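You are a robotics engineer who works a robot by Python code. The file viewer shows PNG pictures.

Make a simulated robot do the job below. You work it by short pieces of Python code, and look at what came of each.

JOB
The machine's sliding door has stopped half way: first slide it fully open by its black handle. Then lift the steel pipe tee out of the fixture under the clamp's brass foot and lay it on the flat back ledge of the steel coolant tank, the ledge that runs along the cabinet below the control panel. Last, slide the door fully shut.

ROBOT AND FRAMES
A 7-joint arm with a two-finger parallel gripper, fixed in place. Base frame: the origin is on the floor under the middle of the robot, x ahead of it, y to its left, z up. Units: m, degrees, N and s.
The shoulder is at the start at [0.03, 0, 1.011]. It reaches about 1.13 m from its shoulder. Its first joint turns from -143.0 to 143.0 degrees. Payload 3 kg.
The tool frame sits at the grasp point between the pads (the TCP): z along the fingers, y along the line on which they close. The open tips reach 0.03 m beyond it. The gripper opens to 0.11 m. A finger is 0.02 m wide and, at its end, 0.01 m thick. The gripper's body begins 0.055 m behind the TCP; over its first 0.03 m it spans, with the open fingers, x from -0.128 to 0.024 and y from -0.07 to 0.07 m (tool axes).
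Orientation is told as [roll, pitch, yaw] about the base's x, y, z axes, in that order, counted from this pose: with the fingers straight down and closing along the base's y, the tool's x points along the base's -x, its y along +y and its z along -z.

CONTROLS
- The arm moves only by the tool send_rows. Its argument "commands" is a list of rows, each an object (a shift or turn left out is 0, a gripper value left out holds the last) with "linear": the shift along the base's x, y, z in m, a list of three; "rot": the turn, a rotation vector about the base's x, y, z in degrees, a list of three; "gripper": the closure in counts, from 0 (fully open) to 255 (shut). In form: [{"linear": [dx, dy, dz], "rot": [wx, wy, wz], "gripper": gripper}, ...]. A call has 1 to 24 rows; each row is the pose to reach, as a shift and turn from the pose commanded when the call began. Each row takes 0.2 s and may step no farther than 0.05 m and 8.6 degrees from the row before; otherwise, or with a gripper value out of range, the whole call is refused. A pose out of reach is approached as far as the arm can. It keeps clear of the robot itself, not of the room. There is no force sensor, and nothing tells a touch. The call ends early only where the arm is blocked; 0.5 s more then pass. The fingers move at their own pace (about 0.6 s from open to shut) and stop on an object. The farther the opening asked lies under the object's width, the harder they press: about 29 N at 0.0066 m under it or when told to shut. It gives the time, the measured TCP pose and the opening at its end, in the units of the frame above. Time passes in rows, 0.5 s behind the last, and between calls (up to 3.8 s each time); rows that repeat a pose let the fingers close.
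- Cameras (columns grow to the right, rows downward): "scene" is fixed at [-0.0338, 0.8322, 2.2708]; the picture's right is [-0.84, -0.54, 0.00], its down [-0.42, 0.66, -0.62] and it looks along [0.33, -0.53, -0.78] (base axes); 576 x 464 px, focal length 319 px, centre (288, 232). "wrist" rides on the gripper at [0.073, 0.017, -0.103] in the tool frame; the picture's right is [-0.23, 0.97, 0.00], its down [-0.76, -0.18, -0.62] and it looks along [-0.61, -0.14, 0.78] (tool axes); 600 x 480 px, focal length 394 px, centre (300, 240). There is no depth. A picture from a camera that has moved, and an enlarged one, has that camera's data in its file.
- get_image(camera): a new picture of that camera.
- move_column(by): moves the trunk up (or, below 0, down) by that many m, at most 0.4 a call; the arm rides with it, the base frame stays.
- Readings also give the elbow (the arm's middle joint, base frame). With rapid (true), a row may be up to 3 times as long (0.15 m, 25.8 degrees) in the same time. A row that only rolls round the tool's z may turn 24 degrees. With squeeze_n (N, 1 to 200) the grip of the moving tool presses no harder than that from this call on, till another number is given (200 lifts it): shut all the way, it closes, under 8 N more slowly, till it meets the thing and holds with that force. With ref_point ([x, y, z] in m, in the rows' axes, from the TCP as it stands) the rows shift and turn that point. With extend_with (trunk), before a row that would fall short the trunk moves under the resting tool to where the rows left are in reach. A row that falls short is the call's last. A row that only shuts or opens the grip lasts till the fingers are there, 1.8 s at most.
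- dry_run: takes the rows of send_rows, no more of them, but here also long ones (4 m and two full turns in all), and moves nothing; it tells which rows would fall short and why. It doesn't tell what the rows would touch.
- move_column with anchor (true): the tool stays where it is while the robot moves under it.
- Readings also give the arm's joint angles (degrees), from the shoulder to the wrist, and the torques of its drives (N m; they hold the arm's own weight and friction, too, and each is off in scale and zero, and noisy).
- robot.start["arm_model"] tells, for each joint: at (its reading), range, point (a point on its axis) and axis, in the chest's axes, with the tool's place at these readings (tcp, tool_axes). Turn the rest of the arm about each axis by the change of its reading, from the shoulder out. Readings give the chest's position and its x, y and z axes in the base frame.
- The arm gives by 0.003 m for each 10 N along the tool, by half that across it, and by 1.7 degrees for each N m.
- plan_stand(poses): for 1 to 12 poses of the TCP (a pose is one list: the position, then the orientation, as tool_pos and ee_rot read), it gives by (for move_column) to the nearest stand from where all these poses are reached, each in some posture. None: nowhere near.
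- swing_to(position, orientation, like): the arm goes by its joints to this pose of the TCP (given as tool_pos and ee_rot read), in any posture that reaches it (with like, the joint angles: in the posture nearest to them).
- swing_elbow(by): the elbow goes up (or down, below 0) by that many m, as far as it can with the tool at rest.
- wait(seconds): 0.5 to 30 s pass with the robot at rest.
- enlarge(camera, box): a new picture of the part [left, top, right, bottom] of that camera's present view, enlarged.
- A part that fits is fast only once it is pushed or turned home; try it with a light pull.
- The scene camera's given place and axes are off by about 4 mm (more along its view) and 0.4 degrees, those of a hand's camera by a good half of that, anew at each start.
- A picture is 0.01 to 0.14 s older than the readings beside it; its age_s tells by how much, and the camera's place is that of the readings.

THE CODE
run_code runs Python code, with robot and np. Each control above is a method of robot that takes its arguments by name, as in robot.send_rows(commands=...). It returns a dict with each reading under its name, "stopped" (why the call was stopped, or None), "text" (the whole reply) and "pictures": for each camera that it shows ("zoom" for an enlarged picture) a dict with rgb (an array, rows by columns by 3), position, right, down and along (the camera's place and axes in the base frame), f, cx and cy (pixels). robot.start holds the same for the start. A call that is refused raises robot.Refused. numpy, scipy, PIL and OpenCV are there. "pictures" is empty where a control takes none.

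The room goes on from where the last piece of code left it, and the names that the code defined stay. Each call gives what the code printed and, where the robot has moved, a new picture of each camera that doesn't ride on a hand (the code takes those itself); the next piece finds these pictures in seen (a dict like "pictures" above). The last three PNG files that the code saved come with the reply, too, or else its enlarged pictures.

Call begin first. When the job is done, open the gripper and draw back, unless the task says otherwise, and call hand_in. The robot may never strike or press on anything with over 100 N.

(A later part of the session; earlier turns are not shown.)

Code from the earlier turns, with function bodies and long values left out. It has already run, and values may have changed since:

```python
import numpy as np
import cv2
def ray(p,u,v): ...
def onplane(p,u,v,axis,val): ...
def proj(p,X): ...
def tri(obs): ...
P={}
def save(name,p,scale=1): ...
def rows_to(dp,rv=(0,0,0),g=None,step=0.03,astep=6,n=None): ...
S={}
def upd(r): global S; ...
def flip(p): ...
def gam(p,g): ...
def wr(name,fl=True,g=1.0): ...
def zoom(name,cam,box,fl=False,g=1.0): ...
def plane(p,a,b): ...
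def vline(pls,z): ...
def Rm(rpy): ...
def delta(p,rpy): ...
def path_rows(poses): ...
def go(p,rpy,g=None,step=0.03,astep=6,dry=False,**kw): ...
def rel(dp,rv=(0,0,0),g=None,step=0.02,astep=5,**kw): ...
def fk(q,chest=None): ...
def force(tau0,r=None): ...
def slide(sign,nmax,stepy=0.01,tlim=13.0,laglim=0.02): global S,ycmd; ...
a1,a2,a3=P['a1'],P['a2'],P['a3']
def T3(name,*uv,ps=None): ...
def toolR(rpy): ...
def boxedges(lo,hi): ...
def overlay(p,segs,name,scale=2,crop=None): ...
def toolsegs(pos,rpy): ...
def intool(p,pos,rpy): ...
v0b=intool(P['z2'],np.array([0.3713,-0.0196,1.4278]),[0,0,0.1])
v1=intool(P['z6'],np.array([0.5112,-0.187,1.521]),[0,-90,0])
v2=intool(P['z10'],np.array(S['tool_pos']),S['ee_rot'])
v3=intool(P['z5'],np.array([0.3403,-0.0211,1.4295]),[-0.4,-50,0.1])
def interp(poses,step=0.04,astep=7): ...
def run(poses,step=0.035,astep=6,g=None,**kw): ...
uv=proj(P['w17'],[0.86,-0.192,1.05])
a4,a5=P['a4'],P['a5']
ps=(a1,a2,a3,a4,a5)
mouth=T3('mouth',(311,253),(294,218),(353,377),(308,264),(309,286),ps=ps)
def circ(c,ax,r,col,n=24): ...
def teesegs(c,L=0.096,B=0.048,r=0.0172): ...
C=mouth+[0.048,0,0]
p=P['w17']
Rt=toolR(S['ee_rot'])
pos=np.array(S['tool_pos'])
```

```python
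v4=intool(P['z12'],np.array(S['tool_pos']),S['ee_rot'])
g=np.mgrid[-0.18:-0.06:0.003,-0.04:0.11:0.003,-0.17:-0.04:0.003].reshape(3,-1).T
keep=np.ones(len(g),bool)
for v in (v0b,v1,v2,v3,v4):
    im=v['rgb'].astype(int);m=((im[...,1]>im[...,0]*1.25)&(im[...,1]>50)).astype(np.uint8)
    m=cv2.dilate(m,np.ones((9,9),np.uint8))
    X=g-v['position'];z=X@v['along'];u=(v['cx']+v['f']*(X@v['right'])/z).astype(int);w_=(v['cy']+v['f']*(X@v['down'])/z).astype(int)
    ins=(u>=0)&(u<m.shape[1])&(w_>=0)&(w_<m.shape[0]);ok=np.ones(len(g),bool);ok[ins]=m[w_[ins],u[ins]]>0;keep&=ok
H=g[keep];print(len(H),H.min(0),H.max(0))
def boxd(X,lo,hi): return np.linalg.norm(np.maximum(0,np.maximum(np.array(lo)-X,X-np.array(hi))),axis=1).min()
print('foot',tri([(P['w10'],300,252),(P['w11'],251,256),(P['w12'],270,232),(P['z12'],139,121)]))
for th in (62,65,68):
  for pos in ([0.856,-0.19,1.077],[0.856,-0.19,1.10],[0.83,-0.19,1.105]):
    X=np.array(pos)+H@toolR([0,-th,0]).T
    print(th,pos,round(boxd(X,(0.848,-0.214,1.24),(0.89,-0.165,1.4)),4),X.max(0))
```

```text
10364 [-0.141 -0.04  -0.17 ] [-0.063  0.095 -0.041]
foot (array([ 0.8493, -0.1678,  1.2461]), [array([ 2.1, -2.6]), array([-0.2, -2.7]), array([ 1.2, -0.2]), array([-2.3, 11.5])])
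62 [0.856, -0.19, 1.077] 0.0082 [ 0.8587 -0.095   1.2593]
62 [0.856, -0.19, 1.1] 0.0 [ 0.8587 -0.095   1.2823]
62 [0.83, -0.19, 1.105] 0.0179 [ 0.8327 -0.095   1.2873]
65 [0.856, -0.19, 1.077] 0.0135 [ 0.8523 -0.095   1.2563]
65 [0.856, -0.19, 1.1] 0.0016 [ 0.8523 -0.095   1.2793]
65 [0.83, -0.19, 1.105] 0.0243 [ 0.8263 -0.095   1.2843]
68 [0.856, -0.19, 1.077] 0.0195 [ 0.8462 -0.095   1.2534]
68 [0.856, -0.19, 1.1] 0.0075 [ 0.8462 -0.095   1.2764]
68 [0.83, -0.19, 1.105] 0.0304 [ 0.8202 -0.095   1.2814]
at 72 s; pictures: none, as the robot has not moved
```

```python
print(tri([(a4,308,264),(a5,309,286),(P['w18'],321,370),(a2,294,218)]))
print(onplane(P['w18'],321,370,0,0.82), onplane(P['w18'],193,345,0,0.869),onplane(P['w18'],400,298,0,0.869),onplane(P['w18'],170,403,0,0.88),onplane(P['w18'],153,421,0,0.85))
run([([0.83,-0.190,1.086],[0,-67,0])],step=0.01,astep=3)
wr('w19',g=0.7)
run([([0.852,-0.190,1.084],[0,-67,0])],step=0.006,astep=3)
wr('w20',g=0.7)
zoom('z13','scene',[235,135,305,205],g=0.7);
```

```text
(array([ 0.8228, -0.1909,  1.0561]), [array([0.1, 4.7]), array([ 4.3, -2.1]), array([ 1.6, -1.6]), array([-5.4, -0.5])])
[ 0.82   -0.1899  1.056 ] [ 0.869  -0.1404  1.0739] [ 0.869  -0.2422  1.0751] [ 0.88   -0.1243  1.0502] [ 0.85   -0.1241  1.0483]
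t 73.3 pos [ 0.8297 -0.19    1.0873] rot [-0.3, -67.0, 0.1] w 0.1093 stop None
  q [-30.0, 11.7, 32.0, 8.8, -10.5, 8.9, -40.7] tau [0.0, -13.55, -12.19, -5.7, 0.64, -0.7, 0.07] elbow [0.3821, -0.1268, 1.1984] trunk [-0.182, 0.308]
t 74.7 pos [ 0.8533 -0.1879  1.0831] rot [-0.6, -66.9, 0.2] w 0.1093 stop None
  q [-25.1, 14.3, 28.1, 7.9, 1.6, 9.8, -43.4] tau [-0.56, -17.76, -10.38, -4.66, 0.78, -0.77, 0.02] elbow [0.4082, -0.1178, 1.1894] trunk [-0.182, 0.308]
at 75 s; pictures: scene, w19.png, w20.png, z13.png
```

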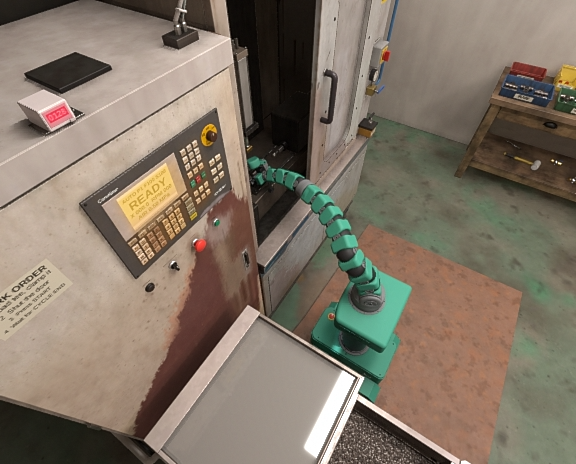

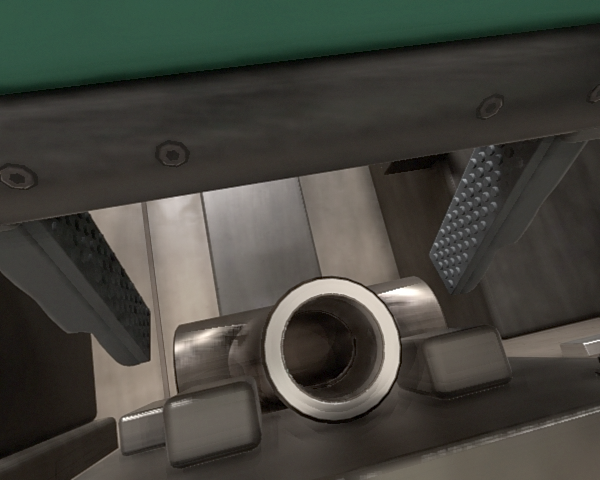

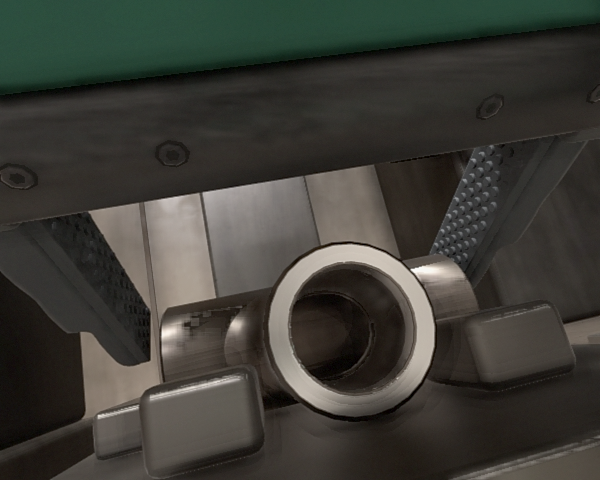

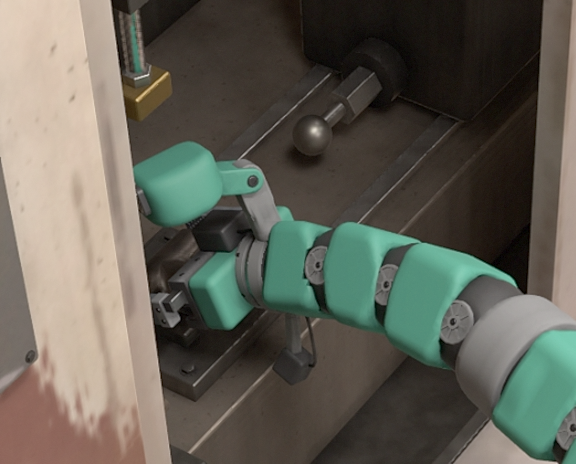

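```python
print(tri([(a4,308,264),(a5,309,286),(P['w18'],321,370),(P['w19'],333,349),(P['w20'],352,331)]))
rel([0,-0.0028,0],step=0.003)
rel([0.001,0,-0.008],step=0.003)
wr('w21',g=0.6)
zoom('a6','wrist',[70,280,270,440],fl=True,g=0.5)
zoom('a7','wrist',[380,200,580,360],fl=True,g=0.5);
```

```text
(array([ 0.8218, -0.1907,  1.0566]), [array([-0.9,  4.2]), array([ 3.6, -1.9]), array([ 1. , -2.8]), array([-2.2,  0.7]), array([-2.1,  1.2])])
t 75.3 pos [ 0.8531 -0.1914  1.0839] rot [0.0, -67.1, 0.0] w 0.1093 stop None
  q [-25.0, 14.5, 28.3, 7.7, 3.3, 10.1, -44.9] tau [0.37, -15.79, -9.94, -6.11, 0.7, -0.67, 0.05] elbow [0.4085, -0.1184, 1.1894] trunk [-0.182, 0.308]
t 76.1 pos [ 0.8522 -0.1922  1.0748] rot [0.1, -67.1, -0.1] w 0.1093 stop None
  q [-25.1, 14.5, 28.6, 7.9, 4.2, 9.8, -46.2] tau [-0.09, -15.68, -10.04, -6.13, 0.72, -0.7, -0.01] elbow [0.408, -0.1181, 1.1835] trunk [-0.182, 0.308]
at 76 s; pictures: scene, w21.png, a6.png, a7.png
```

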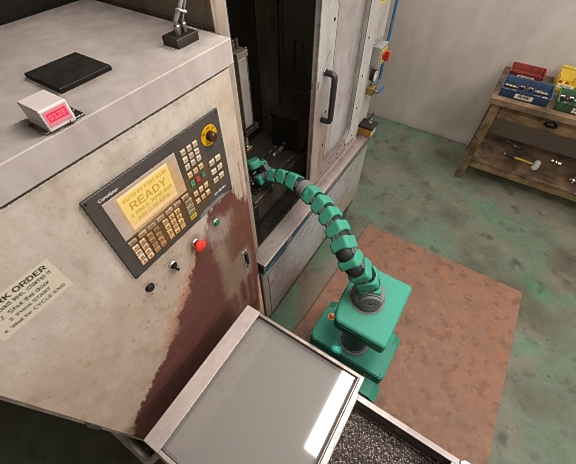

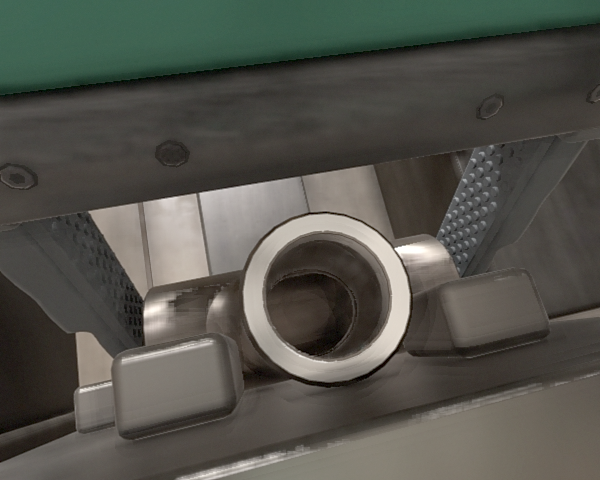

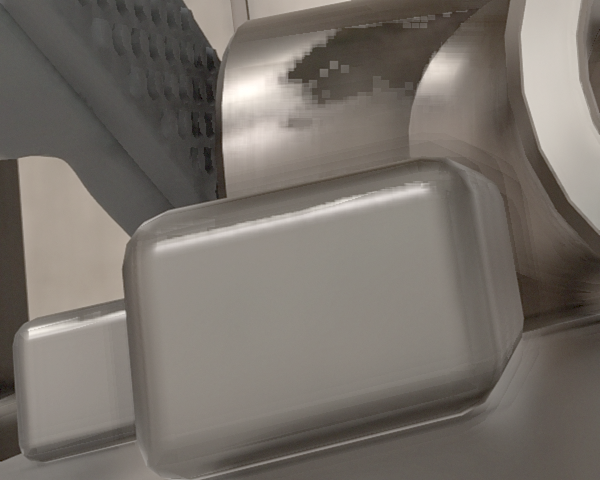

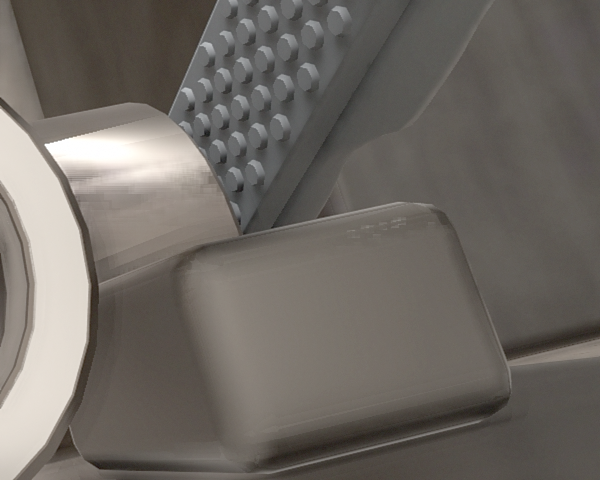

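```python
rel([0.002,0.001,0],step=0.003)
upd(robot.send_rows(commands=[{'gripper':255}]*4,squeeze_n=30))
GP=np.array(S['tool_pos']);GR=list(S['ee_rot']);tau_g=S['joint torques']
wr('w22',g=0.6);
```

```text
t 76.8 pos [ 0.8547 -0.1902  1.0756] rot [0.0, -67.1, 0.0] w 0.1093 stop None
  q [-25.1, 14.7, 28.4, 7.8, 4.6, 9.9, -46.1] tau [-0.3, -16.74, -9.94, -6.13, 0.79, -0.89, 0.08] elbow [0.4109, -0.1155, 1.1841] trunk [-0.182, 0.308]
t 78.5 pos [ 0.8547 -0.1902  1.0757] rot [-0.1, -67.0, 0.1] w 0.095 stop None
  q [-25.1, 14.7, 28.4, 7.7, 4.5, 9.9, -46.0] tau [0.39, -15.84, -9.36, -4.82, 0.73, -0.78, 0.02] elbow [0.4109, -0.1155, 1.1841] trunk [-0.182, 0.308]
at 79 s; pictures: scene, w22.png
```

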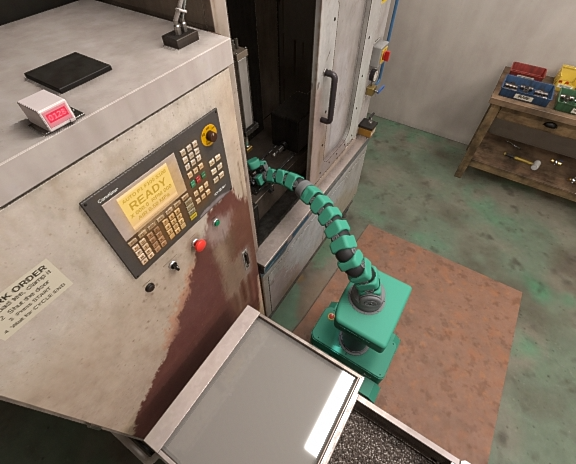

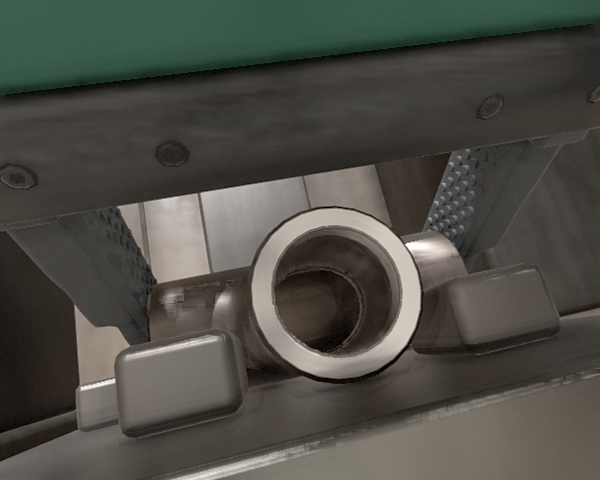

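```python
rel([0,0,0.010],step=0.0035)
wr('w23',g=0.6)
rel([0,0,0.012],step=0.004)
wr('w24',g=0.6)
zoom('z14','scene',[235,135,305,205],g=0.7);
```

```text
t 79.5 pos [ 0.8557 -0.1909  1.0864] rot [-0.1, -66.8, 0.2] w 0.095 stop None
  q [-24.9, 14.8, 27.9, 7.4, 3.7, 10.4, -44.4] tau [0.6, -26.33, -13.43, -15.43, 1.18, -3.94, 0.01] elbow [0.4093, -0.1154, 1.1891] trunk [-0.182, 0.308]
t 80.7 pos [ 0.8567 -0.1894  1.0957] rot [0.0, -66.9, 0.2] w 0.095 stop None
  q [-24.7, 14.9, 27.4, 6.9, 3.3, 11.0, -42.9] tau [0.05, -26.19, -13.75, -15.5, 1.24, -3.91, 0.0] elbow [0.4121, -0.1103, 1.1927] trunk [-0.182, 0.308]
at 81 s; pictures: scene, w23.png, w24.png, z14.png
```

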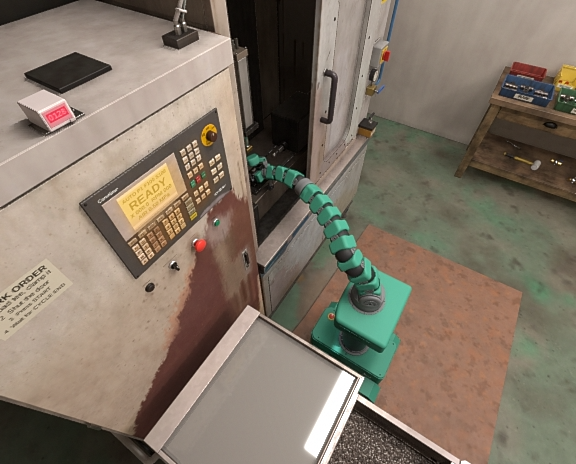

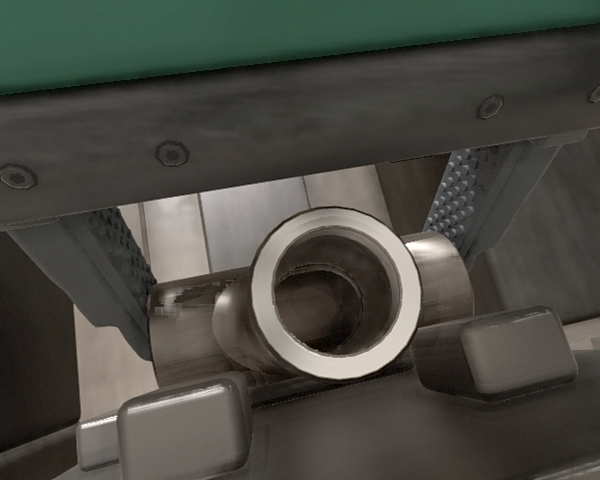

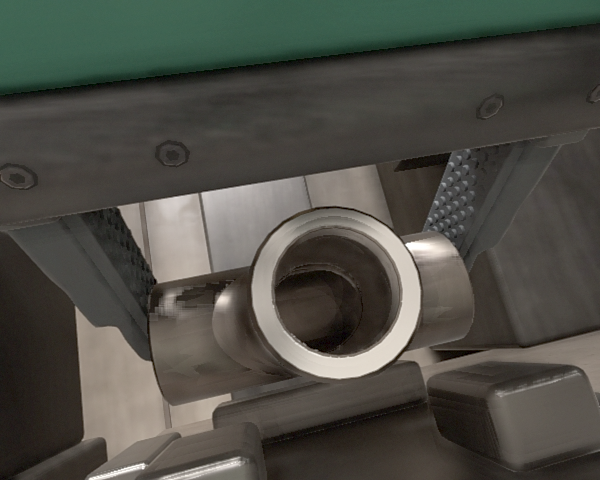

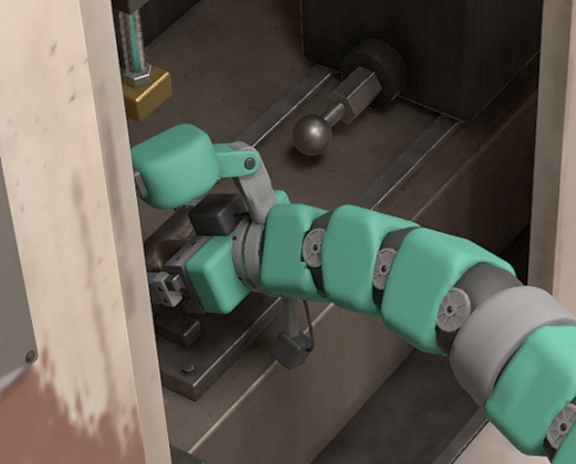

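```python
run([([0.850,-0.19,1.101],[0,-67,0]),([0.81,-0.19,1.118],[0,-67,0]),([0.72,-0.19,1.15],[0,-67,0])],step=0.012)
run([([0.50,-0.15,1.20],[0,-60,0])],step=0.025)
wr('w25',g=0.7)
print(robot.dry_run(commands=path_rows([([0.42,-0.05,1.22],[0,-55,0]),([0.40,0.15,1.22],[0,-55,0]),([0.40,0.35,1.18],[0,-60,0]),([0.40,0.55,1.12],[0,-67,0]),([0.40,0.55,1.025],[0,-67,0])]))['text'])
```

```text
t 83.7 pos [ 0.7189 -0.1924  1.1511] rot [-0.3, -67.1, 0.2] w 0.095 stop None
  q [-1.3, 5.3, 21.1, 20.2, -23.2, 4.8, -19.1] tau [-0.4, -27.66, -9.54, -13.78, 0.27, -5.08, -0.01] elbow [0.266, -0.1736, 1.2867] trunk [-0.182, 0.308]
t 86.2 pos [ 0.4998 -0.1474  1.201 ] rot [-0.2, -60.1, 0.1] w 0.095 stop None
  q [17.1, -4.9, 15.9, 28.4, -21.0, 8.3, -11.4] tau [0.37, -15.55, -2.41, -16.04, 0.23, -4.67, -0.02] elbow [0.0608, -0.1297, 1.3538] trunk [-0.177, 0.313]
every row is in reach
at 86 s; pictures: scene, w25.png
```

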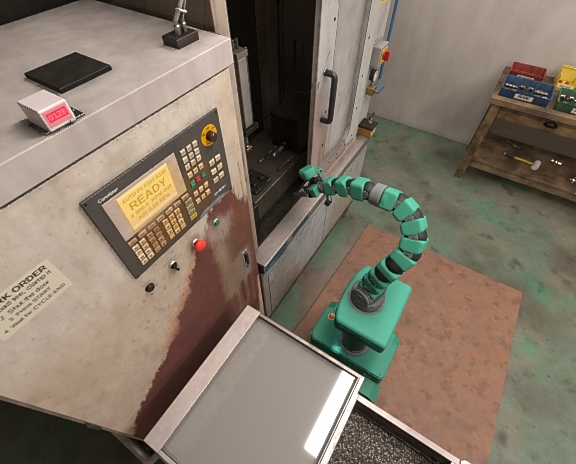

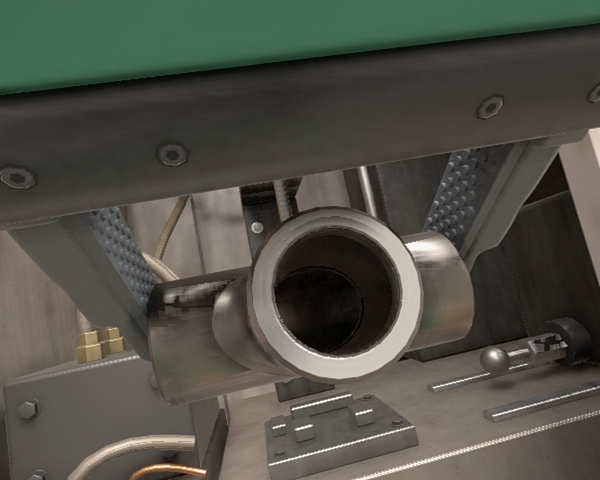

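```python
run([([0.42,-0.05,1.22],[0,-55,0]),([0.40,0.15,1.22],[0,-55,0])],step=0.025)
run([([0.40,0.35,1.18],[0,-58,0])],step=0.025)
wr('w26',g=0.9);
```

```text
t 90.4 pos [0.3995 0.1488 1.2179] rot [0.3, -54.9, -0.2] w 0.095 stop None
  q [-27.1, -8.5, -15.7, 28.9, 10.3, 13.5, 22.1] tau [0.79, -11.5, 1.59, -15.1, -0.82, -4.47, -0.03] elbow [-0.0279, 0.0948, 1.3605] trunk [-0.177, 0.313]
t 93.3 pos [0.4011 0.3495 1.1827] rot [-0.2, -58.2, 0.3] w 0.095 stop None
  q [-33.0, -3.0, -29.3, 22.7, 22.8, 17.0, 42.8] tau [0.41, -17.49, 7.32, -8.43, -1.83, -3.56, 0.06] elbow [-0.0116, 0.2344, 1.2939] trunk [-0.177, 0.313]
at 93 s; pictures: scene, w26.png
```

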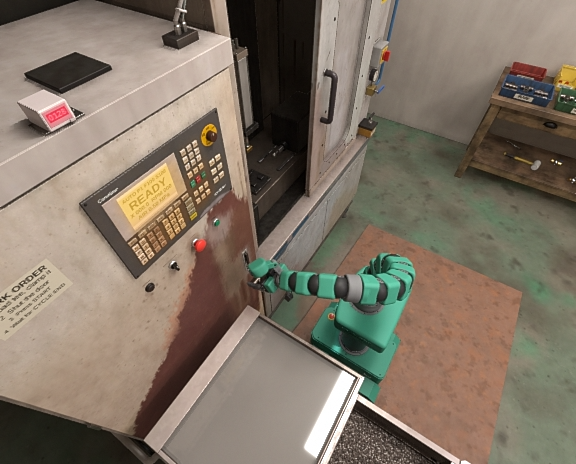

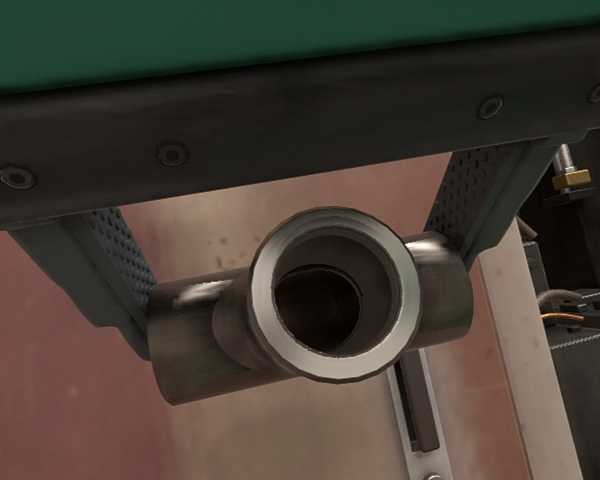

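```python
run([([0.36,0.53,1.12],[0,-50,0])],step=0.025)
wr('w27',g=1.0)
run([([0.37,0.55,1.07],[0,-58,0])],step=0.015,astep=3)
wr('w28',g=1.0)
zoom('z15','scene',[195,290,305,380]);
```

```text
t 95.4 pos [0.3588 0.5307 1.1191] rot [0.3, -49.8, -0.6] w 0.095 stop None
  q [-13.8, 3.6, -35.0, 7.5, 24.0, 27.6, 68.6] tau [0.17, -13.25, 18.08, -9.87, -2.99, -1.21, 0.03] elbow [0.0629, 0.321, 1.2572] trunk [-0.177, 0.313]
t 96.6 pos [0.3712 0.5505 1.0722] rot [-0.5, -58.1, 0.9] w 0.095 stop None
  q [-23.7, 5.9, -36.7, 10.5, 9.5, 24.1, 78.3] tau [0.59, -18.81, 16.9, -7.38, -3.3, -0.96, -0.01] elbow [0.0504, 0.3412, 1.2199] trunk [-0.197, 0.293]
at 97 s; pictures: scene, w27.png, w28.png, z15.png
```

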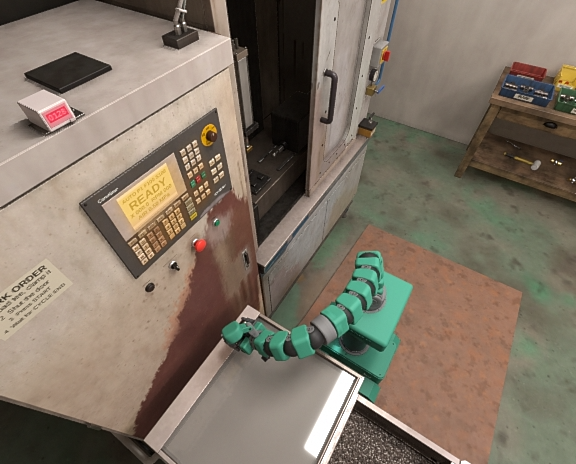

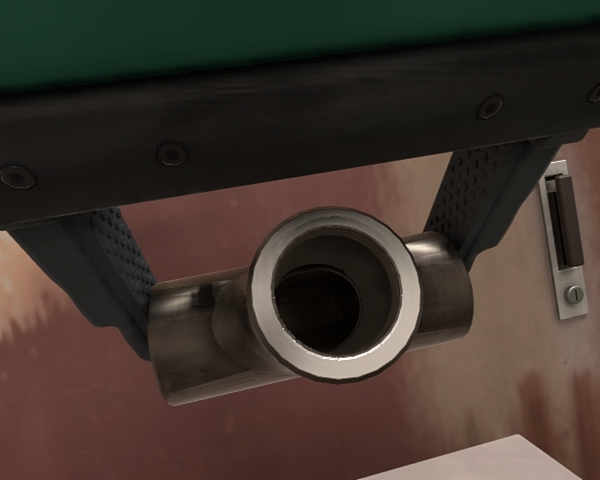

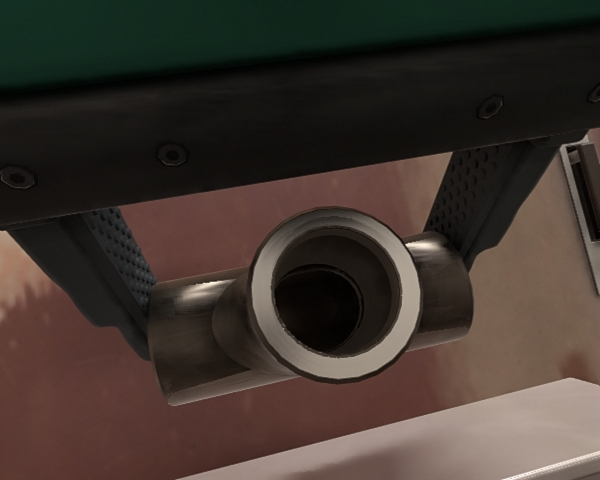

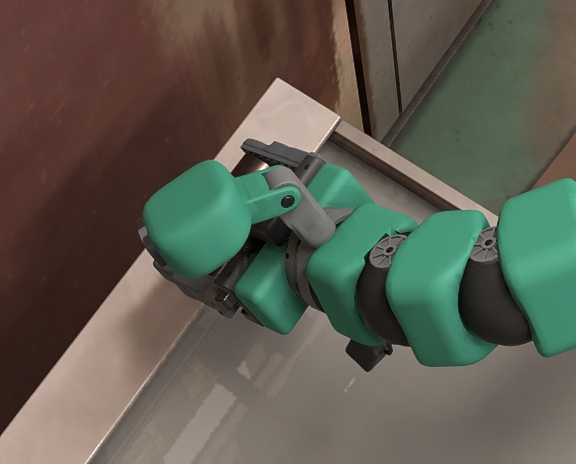

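```python
ps=(P['w13'],P['w14'],P['w15'],P['w27'],P['w28'])
Lb=T3('back corner',(250,292),(330,257),(243,251),(519,434),(571,377),ps=ps)
for z in (0.986,0.989,0.992):
    print(z,onplane(P['w28'],180,479,2,z),onplane(P['w28'],505,479,2,z),onplane(P['w28'],599,452,2,z),onplane(P['w27'],360,479,2,z))
print(robot.dry_run(commands=interp([([0.404,0.55,1.045],[0,-66,0]),([0.404,0.55,1.02],[0,-66,0])],0.01,2))['text'])
run([([0.404,0.55,1.045],[0,-66,0])],step=0.01,astep=2)
wr('w29',g=0.8);
```

```text
back corner [0.4404 0.4147 0.9881] [(1.2, -1.4), (0.7, 0.6), (-2.6, 1.8), (-1.6, -2.1), (2.9, 1.3)]
0.986 [0.4433 0.6163 0.986 ] [0.379  0.4971 0.986 ] [0.3793 0.4606 0.986 ] [0.4411 0.511  0.986 ]
0.989 [0.4357 0.6145 0.989 ] [0.3739 0.4998 0.989 ] [0.3742 0.4648 0.989 ] [0.4368 0.5119 0.989 ]
0.992 [0.4281 0.6126 0.992 ] [0.3687 0.5026 0.992 ] [0.369  0.4689 0.992 ] [0.4325 0.5127 0.992 ]
every row is in reach
t 98.1 pos [0.4028 0.5496 1.044 ] rot [0.1, -65.8, -0.4] w 0.095 stop None
  q [-29.3, 8.0, -36.7, 13.1, -5.0, 21.4, 89.0] tau [0.56, -21.89, 13.99, -6.13, -3.19, -0.23, -0.06] elbow [0.0603, 0.3572, 1.1939] trunk [-0.197, 0.293]
at 98 s; pictures: scene, w29.png
```

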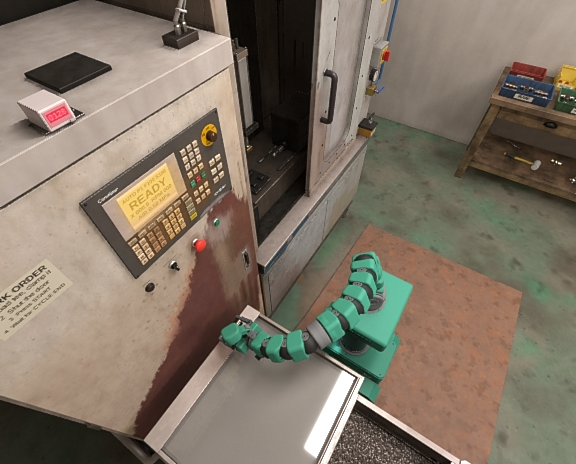

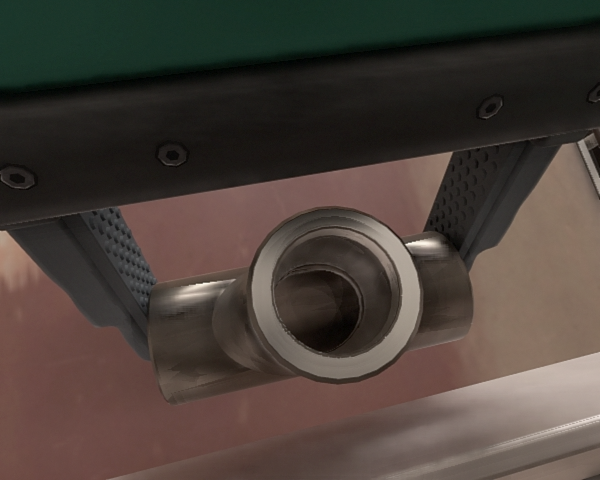

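```python
rel([0.0015,0,-0.012],step=0.004)
zc=S['tool_pos'][2]
for i in range(3):
    rel([0,0,-0.002],step=0.002)
wr('w30',g=0.8);
```

```text
t 99.4 pos [0.4046 0.5492 1.0319] rot [0.6, -66.2, -1.0] w 0.095 stop None
  q [-30.6, 8.4, -36.7, 13.7, -6.9, 20.9, 91.4] tau [-0.31, -21.99, 13.19, -6.26, -3.11, -0.15, -0.04] elbow [0.0602, 0.3571, 1.1864] trunk [-0.197, 0.293]
t 99.8 pos [0.405  0.5495 1.0292] rot [0.7, -66.2, -1.0] w 0.095 stop None
  q [-30.8, 8.5, -36.7, 13.8, -6.9, 20.8, 91.7] tau [0.33, -23.42, 13.82, -5.86, -3.37, -0.07, -0.01] elbow [0.0596, 0.357, 1.1869] trunk [-0.197, 0.293]
t 100.3 pos [0.4068 0.5492 1.0271] rot [0.7, -66.2, -1.0] w 0.095 stop None
  q [-30.9, 8.6, -36.7, 13.9, -7.3, 20.7, 92.1] tau [-0.22, -22.57, 13.32, -6.91, -3.19, -0.07, -0.03] elbow [0.0607, 0.3598, 1.1856] trunk [-0.197, 0.293]
t 100.7 pos [0.4045 0.5488 1.0257] rot [0.7, -66.2, -1.0] w 0.095 stop None
  q [-31.1, 8.6, -36.7, 13.9, -7.4, 20.8, 92.3] tau [0.45, -23.68, 13.63, -5.72, -3.35, -0.01, 0.05] elbow [0.057, 0.3595, 1.1813] trunk [-0.197, 0.293]
at 101 s; pictures: scene, w30.png
```

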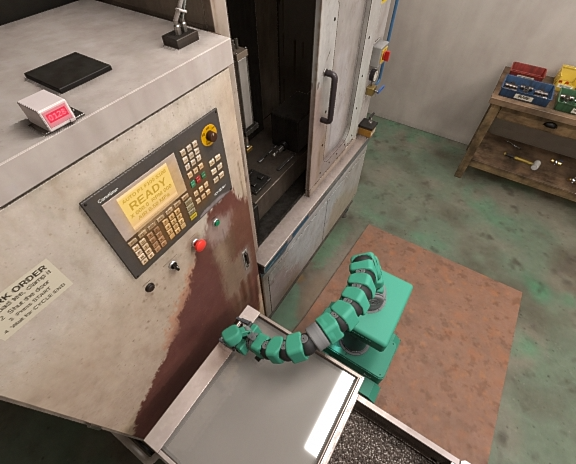

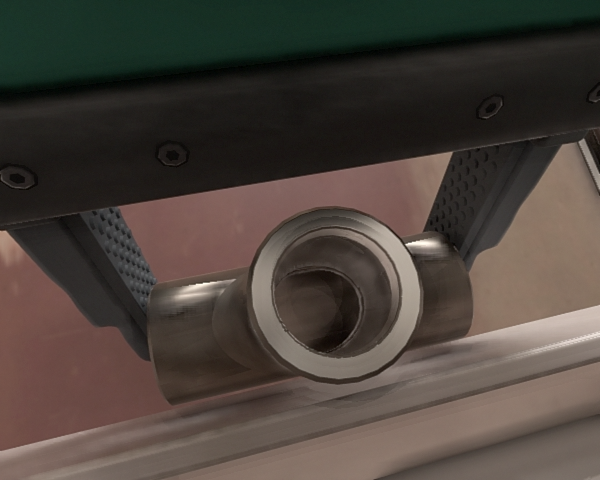

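```python
print(P['w30']['position'])
for i in range(6):
    rel([0,0,-0.001],step=0.002)
    t=S['joint torques']
    if t[1]>-19.5 or t[2]<11.3: print('touch');break
wr('w31',g=0.8);
```

```text
[0.2814 0.5695 1.0003]
t 101.4 pos [0.4048 0.5488 1.0249] rot [0.7, -66.2, -1.0] w 0.095 stop None
  q [-31.2, 8.6, -36.7, 14.0, -7.5, 20.7, 92.4] tau [0.2, -22.61, 13.22, -6.29, -3.26, -0.28, -0.01] elbow [0.057, 0.3595, 1.1813] trunk [-0.197, 0.293]
t 101.7 pos [0.4051 0.549  1.0246] rot [0.4, -66.2, -0.8] w 0.095 stop None
  q [-31.1, 8.7, -36.7, 13.9, -7.7, 20.8, 92.4] tau [0.77, -20.21, 12.75, -2.34, -2.64, -0.45, 0.14] elbow [0.0615, 0.3554, 1.1818] trunk [-0.197, 0.293]
t 102.0 pos [0.4054 0.5486 1.0238] rot [-0.1, -66.3, -0.4] w 0.095 stop None
  q [-31.1, 8.8, -36.7, 13.9, -8.0, 20.9, 92.4] tau [0.3, -12.52, 10.55, -1.05, -1.68, 0.09, 0.27] elbow [0.0615, 0.3596, 1.1814] trunk [-0.197, 0.293]
touch
at 102 s; pictures: scene, w31.png
```

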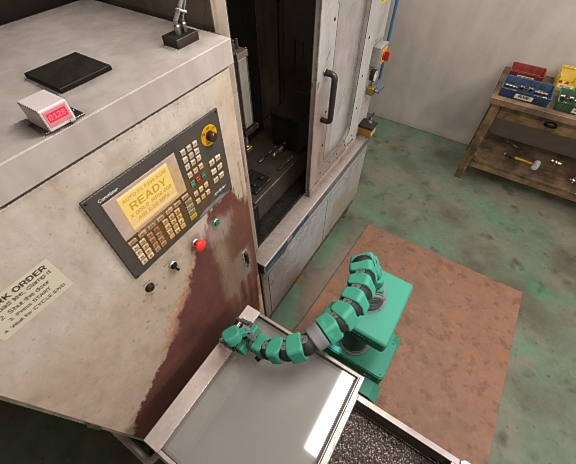

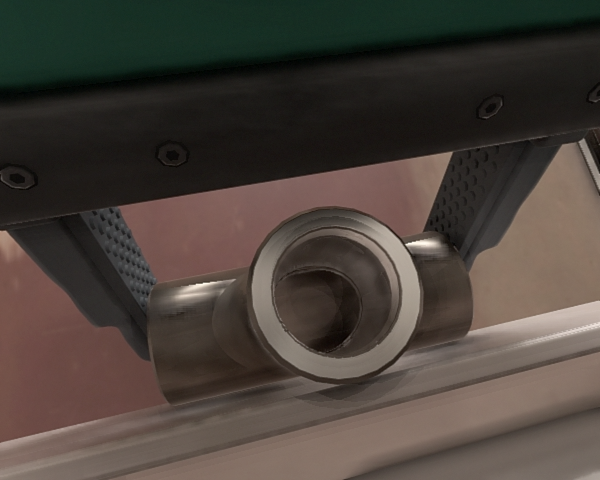

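```python
upd(robot.send_rows(commands=[{'gripper':0}]*3))
wr('w32',g=0.8)
rel([0,0,0.012],step=0.004)
wr('w33',g=0.8);
```

```text
t 103.0 pos [0.4045 0.5491 1.0215] rot [0.4, -66.1, -1.0] w 0.11 stop None
  q [-31.2, 8.8, -36.7, 13.9, -7.9, 20.7, 92.6] tau [0.14, -13.46, 10.65, -2.85, -2.0, 0.0, 0.06] elbow [0.0586, 0.3563, 1.1835] trunk [-0.197, 0.293]
t 104.1 pos [0.4054 0.5489 1.0343] rot [0.4, -66.1, -0.9] w 0.11 stop None
  q [-31.4, 8.6, -36.1, 13.9, -7.8, 20.9, 91.3] tau [0.5, -13.96, 10.38, -2.99, -2.13, -0.11, 0.04] elbow [0.06, 0.356, 1.1908] trunk [-0.197, 0.293]
at 104 s; pictures: scene, w32.png, w33.png
```

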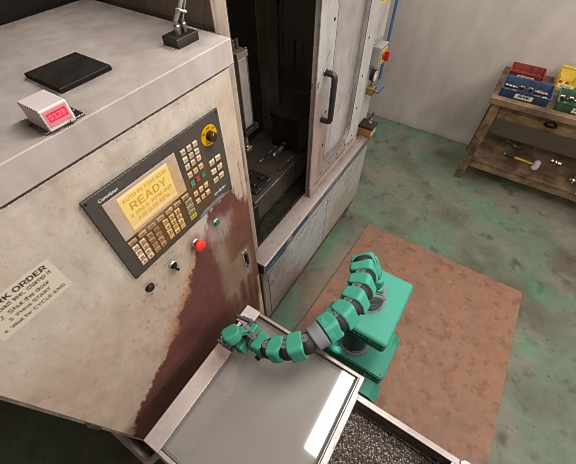

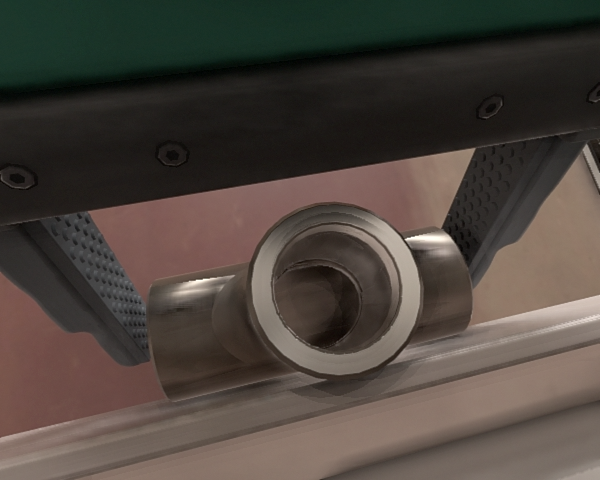

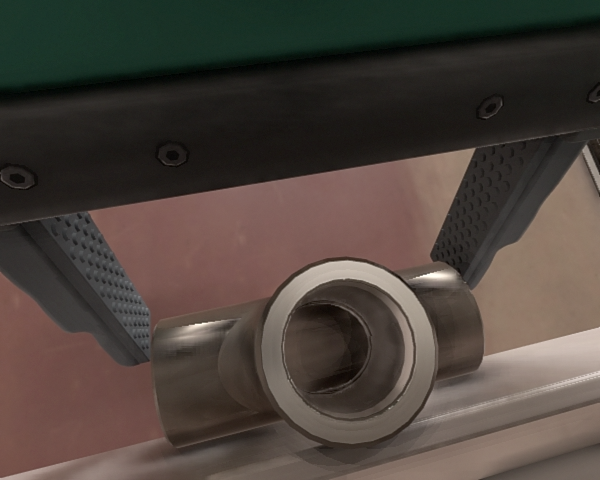

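```python
rel([0,0,0.035],step=0.007)
run([([0.37,0.53,1.13],[0,-45,0]),([0.34,0.50,1.16],[0,-15,0])],step=0.02,astep=5)
wr('w34',g=0.9)
run([([0.38,0.33,1.26],[0,-45,0])],step=0.03)
zoom('z16','scene',[195,295,275,365]);
```

```text
t 106.1 pos [0.4053 0.5497 1.0689] rot [0.4, -66.1, -1.0] w 0.11 stop None
  q [-31.4, 8.1, -34.5, 13.3, -8.0, 21.6, 87.7] tau [0.31, -13.16, 10.36, -3.41, -2.15, -0.08, 0.08] elbow [0.0616, 0.3523, 1.2104] trunk [-0.197, 0.293]
t 109.0 pos [0.339  0.5008 1.1597] rot [0.2, -15.2, 0.3] w 0.11 stop None
  q [-43.4, 10.6, -11.3, 7.3, 6.9, 35.9, 59.5] tau [0.62, -16.74, 5.04, -5.89, -0.89, -0.3, -0.07] elbow [0.162, 0.2946, 1.3532] trunk [-0.197, 0.293]
t 110.9 pos [0.38   0.3292 1.2601] rot [0.3, -44.7, 0.0] w 0.11 stop None
  q [-41.7, -0.5, -13.0, 19.0, -6.0, 24.5, 48.7] tau [0.45, -11.64, 3.94, -4.95, -1.39, -0.74, -0.01] elbow [0.0365, 0.1642, 1.4028] trunk [-0.197, 0.293]
at 111 s; pictures: scene, w34.png, z16.png
```

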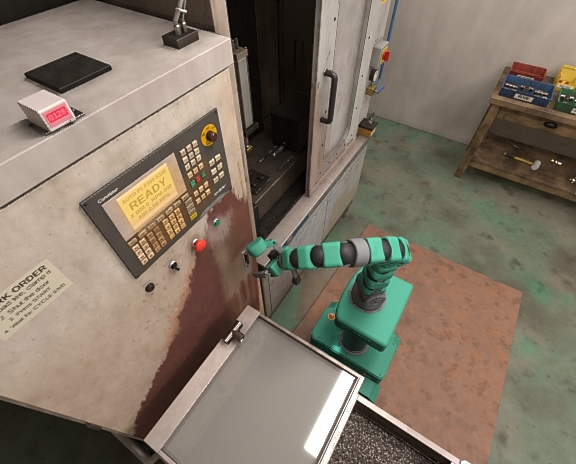

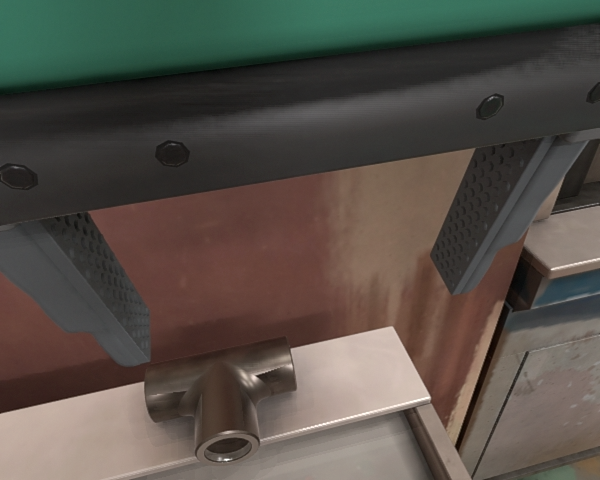

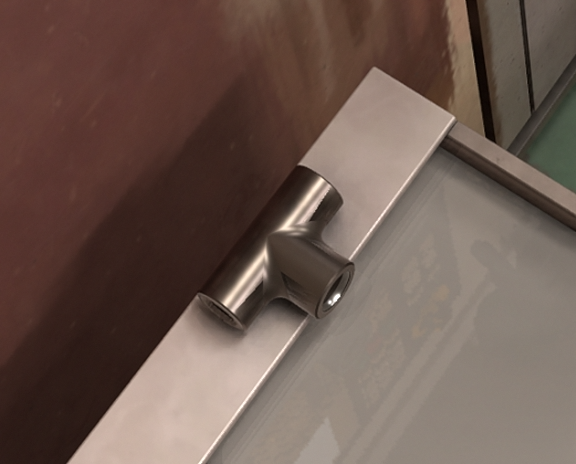

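```python
run([([0.38,0.0,1.30],[0,-55,0])],step=0.035)
upd(robot.move_column(by=0.19))
run([([0.40,-0.25,1.51],[0,-78,0]),([0.43,-0.406,1.52],[0,-90,0])],step=0.035,g=70)
wr('w35',g=0.8);
```

```text
t 113.3 pos [ 0.3808 -0.0006  1.3005] rot [-0.2, -55.2, 0.1] w 0.11 stop None
  q [-16.0, -11.2, 6.6, 27.4, -32.6, 17.7, 25.1] tau [-0.37, -2.43, -0.89, -7.07, -0.51, -1.2, 0.04] elbow [-0.039, -0.073, 1.4051] trunk [-0.197, 0.293]
t 116.2 pos [0.3816 0.0006 1.491 ] rot [-0.3, -55.2, -0.1] w 0.11 stop None
  q [-16.5, -11.1, 6.5, 27.2, -32.9, 17.9, 25.6] tau [-0.37, -3.2, -1.93, -7.04, -0.68, -1.05, 0.01] elbow [-0.0394, -0.0727, 1.592] trunk [-0.387, 0.103]
t 119.2 pos [ 0.4326 -0.4079  1.519 ] rot [49.5, -89.8, -49.2] w 0.0803 stop None
  q [17.9, -3.9, 36.7, 17.3, -8.3, 14.1, -64.2] tau [0.06, -7.01, -9.98, -6.41, 1.3, 0.21, 0.03] elbow [0.0033, -0.2844, 1.4582] trunk [-0.387, 0.103]
at 119 s; pictures: scene, w35.png
```

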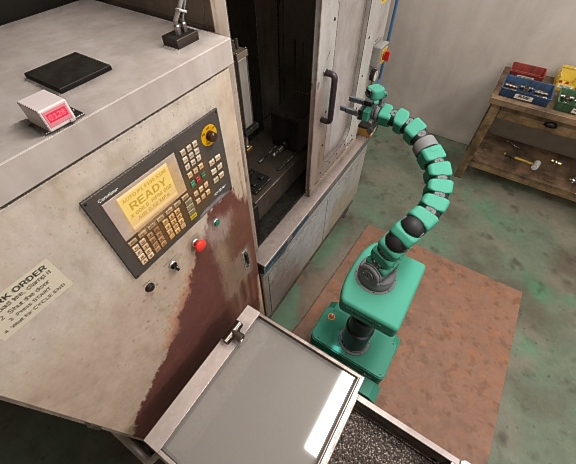

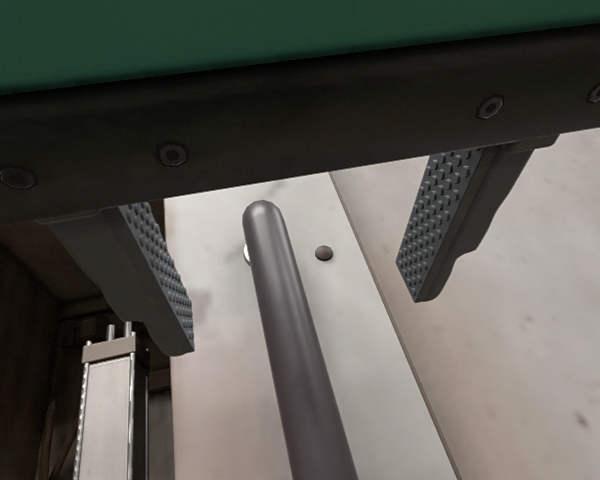

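```python
print(onplane(P['w35'],323,470,0,0.516),onplane(P['w35'],271,260,0,0.516))
run([([0.48,-0.406,1.52],[0,-90,0])],step=0.015)
run([([0.512,-0.406,1.52],[0,-90,0])],step=0.01)
wr('w36',g=0.8)
upd(robot.send_rows(commands=[{'gripper':255}]*3,squeeze_n=30))
print(robot.dry_run(commands=rows_to([0,0.50,0],step=0.025))['text'])
```

```text
[ 0.516  -0.4055  1.4714] [ 0.516  -0.4045  1.5809]
t 120.5 pos [ 0.4772 -0.404   1.5219] rot [-90.8, -89.8, 90.8] w 0.0803 stop None
  q [16.7, -1.6, 33.5, 17.1, 3.5, 12.9, -69.6] tau [0.09, -8.61, -10.14, -2.94, 1.3, -0.32, 0.0] elbow [0.0434, -0.2825, 1.4772] trunk [-0.387, 0.103]
t 121.7 pos [ 0.5131 -0.407   1.5208] rot [-96.6, -89.7, 96.4] w 0.0803 stop None
  q [15.9, 0.5, 31.1, 16.5, 13.9, 12.7, -74.7] tau [-0.23, -11.03, -10.16, -2.97, 1.33, -0.38, 0.0] elbow [0.0766, -0.2826, 1.4845] trunk [-0.387, 0.103]
t 123.0 pos [ 0.5128 -0.4069  1.5204] rot [19.3, -89.8, -19.4] w 0.0268 stop None
  q [16.2, 0.5, 30.9, 16.5, 13.9, 12.7, -74.1] tau [-0.14, -11.64, -10.33, -2.34, 1.53, 0.33, 0.0] elbow [0.0766, -0.2826, 1.4845] trunk [-0.387, 0.103]
every row is in reach
at 123 s; pictures: scene, w36.png
```

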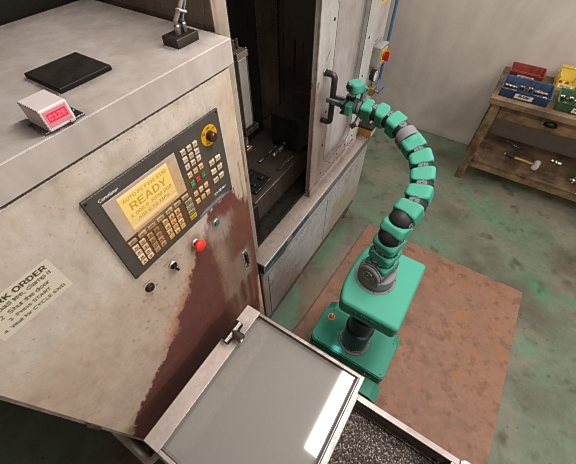

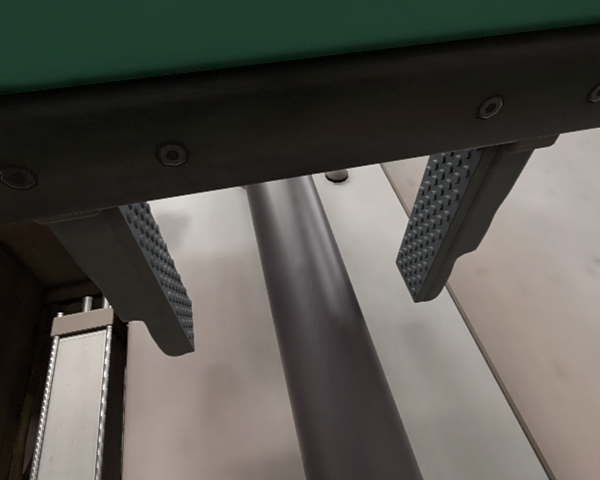

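```python
ycmd=S['tool_pos'][1]
for i in range(8):
    r=robot.send_rows(commands=rows_to([0,0.05,0],n=6));S=r;ycmd+=0.05
    print(np.round(r['tool_pos'],4),'lag %.4f'%(ycmd-r['tool_pos'][1]),r['gripper_width'],r['joint torques'],r['stopped'])
    if r['stopped'] or abs(r['joint torques'][0])>14 or 'out of reach' in r['text']: break
print(S['text'])
wr('w37',g=0.8);
```

```text
[ 0.5134 -0.3619  1.5202] lag 0.0050 0.0268 [-4.55, -18.91, -11.56, 15.58, 1.45, 9.38, 0.09] None
[ 0.5139 -0.3108  1.5199] lag 0.0039 0.0268 [-4.91, -7.43, -7.84, 20.11, 0.58, 9.64, 0.04] None
[ 0.5143 -0.2632  1.52  ] lag 0.0063 0.0268 [-6.02, -3.8, -5.85, 26.55, 0.26, 11.92, 0.03] None
[ 0.5137 -0.211   1.5205] lag 0.0041 0.0268 [-5.26, -7.86, -4.51, 19.06, 0.19, 9.55, 0.13] None
[ 0.5125 -0.1631  1.5194] lag 0.0062 0.0268 [-7.43, -11.88, -3.0, 21.58, -0.32, 11.63, 0.07] None
[ 0.5129 -0.1125  1.5201] lag 0.0056 0.0268 [-7.22, -9.21, -1.34, 15.79, -0.67, 10.75, 0.09] None
[ 0.5136 -0.0612  1.5208] lag 0.0043 0.0268 [-7.07, -2.85, -0.16, 14.87, -1.06, 10.39, 0.04] None
[ 0.5127 -0.0125  1.5205] lag 0.0056 0.0268 [-9.38, -8.21, 0.58, 5.65, -1.87, 11.43, 0.07] None
t: 135.9
tool_pos: [0.5127, -0.0125, 1.5205]
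ee_rot: [146.1, -89.9, -147.0]
gripper_width: 0.0268
joint angles: [-4.2, -7.9, 11.2, 32.4, 35.9, -7.9, -54.6]
joint torques: [-9.38, -8.21, 0.58, 5.65, -1.87, 11.43, 0.07]
elbow: [0.0508, -0.0728, 1.5664]
joints allow a turn about the tool's z of: [270.0, -270.0]
trunk travel left (down, up): [-0.387, 0.103]
chest position: [0.0009, -0.0012, 1.0943]
chest axes: [[1.0, -0.0001, -0.0005], [0.0001, 1.0, 0.0016], [0.0005, -0.0016, 1.0]]
at 136 s; pictures: scene, w37.png
```

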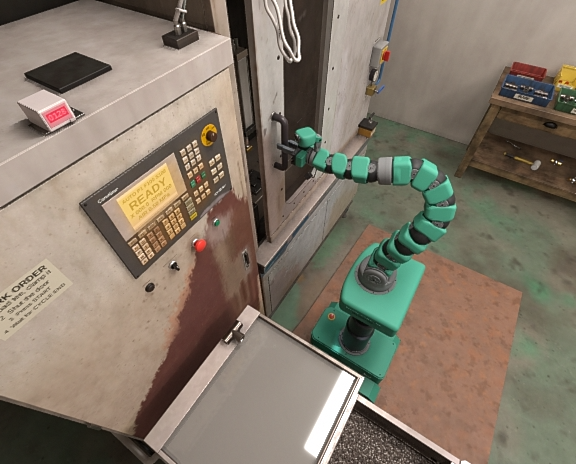

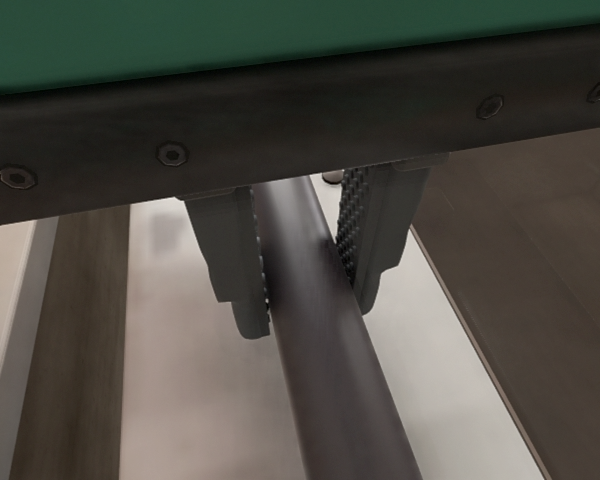

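```python
slide(+1,24,stepy=0.006,tlim=14.0,laglim=0.016)
print(S['text'])
wr('w38',g=0.8)
zoom('z17','scene',[215,90,335,270]);
```

```text
[ 0.5128 -0.0076  1.5202] dy 0.0049 lag 0.0067 w 0.0268 [-9.23, -2.81, 1.4, 12.03, -1.56, 13.1, 0.17] None
[ 0.5133 -0.0019  1.5202] dy 0.0057 lag 0.0070 w 0.0268 [-9.09, -5.71, 0.29, 5.56, -1.85, 11.53, 0.1] None
[0.5126 0.0036 1.519 ] dy 0.0055 lag 0.0075 w 0.0268 [-8.88, -1.71, 1.84, 9.61, -1.96, 13.13, 0.13] None
[0.5125 0.0094 1.5191] dy 0.0058 lag 0.0077 w 0.0268 [-9.69, -3.75, 0.21, 2.64, -1.97, 11.72, 0.17] None
[0.5135 0.017  1.5202] dy 0.0076 lag 0.0061 w 0.0268 [-9.02, -4.95, 0.5, 2.66, -1.94, 10.35, 0.09] None
[0.5129 0.0237 1.5204] dy 0.0067 lag 0.0054 w 0.0268 [-8.93, 2.81, 0.61, 7.45, -1.56, 12.06, 0.14] None
[0.5137 0.0265 1.5199] dy 0.0028 lag 0.0086 w 0.0268 [-9.24, 1.87, 0.66, 7.29, -1.66, 12.12, 0.13] None
[0.5126 0.0351 1.5202] dy 0.0086 lag 0.0060 w 0.0268 [-9.6, -3.08, 0.77, -1.67, -2.26, 11.8, 0.08] None
[0.513  0.0398 1.5191] dy 0.0047 lag 0.0073 w 0.0268 [-9.08, -0.49, 0.69, 2.18, -1.83, 11.21, 0.1] None
[0.5132 0.0459 1.5187] dy 0.0061 lag 0.0072 w 0.0268 [-8.57, 1.72, 1.08, 0.52, -1.81, 10.82, 0.14] None
[0.5133 0.053  1.5199] dy 0.0071 lag 0.0061 w 0.0268 [-8.68, 1.37, 0.81, 2.33, -1.83, 10.78, 0.09] None
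[0.5143 0.0591 1.52  ] dy 0.0061 lag 0.0060 w 0.0268 [-9.33, 3.33, 1.66, 1.57, -2.06, 11.88, 0.08] None
[0.5126 0.0633 1.5196] dy 0.0042 lag 0.0078 w 0.0268 [-9.9, 4.95, 3.43, 0.55, -2.04, 13.17, 0.23] None
[0.5126 0.0633 1.5196] dy 0.0000 lag 0.0138 w 0.0268 [-18.41, 5.19, 3.35, -5.75, -3.68, 21.79, 0.25] None
halt
t: 146.6
tool_pos: [0.5126, 0.0633, 1.5196]
ee_rot: [138.5, -89.7, -139.7]
gripper_width: 0.0268
joint angles: [-19.3, -7.1, 1.0, 32.1, 51.5, -9.1, -50.3]
joint torques: [-18.41, 5.19, 3.35, -5.75, -3.68, 21.79, 0.25]
elbow: [0.0577, 0.003, 1.5785]
joints allow a turn about the tool's z of: [270.0, -280.0]
trunk travel left (down, up): [-0.387, 0.103]
chest position: [0.0006, -0.0032, 1.0952]
chest axes: [[1.0, -0.0001, -0.0001], [0.0001, 1.0, 0.0031], [0.0001, -0.0031, 1.0]]
at 147 s; pictures: scene, w38.png, z17.png
```

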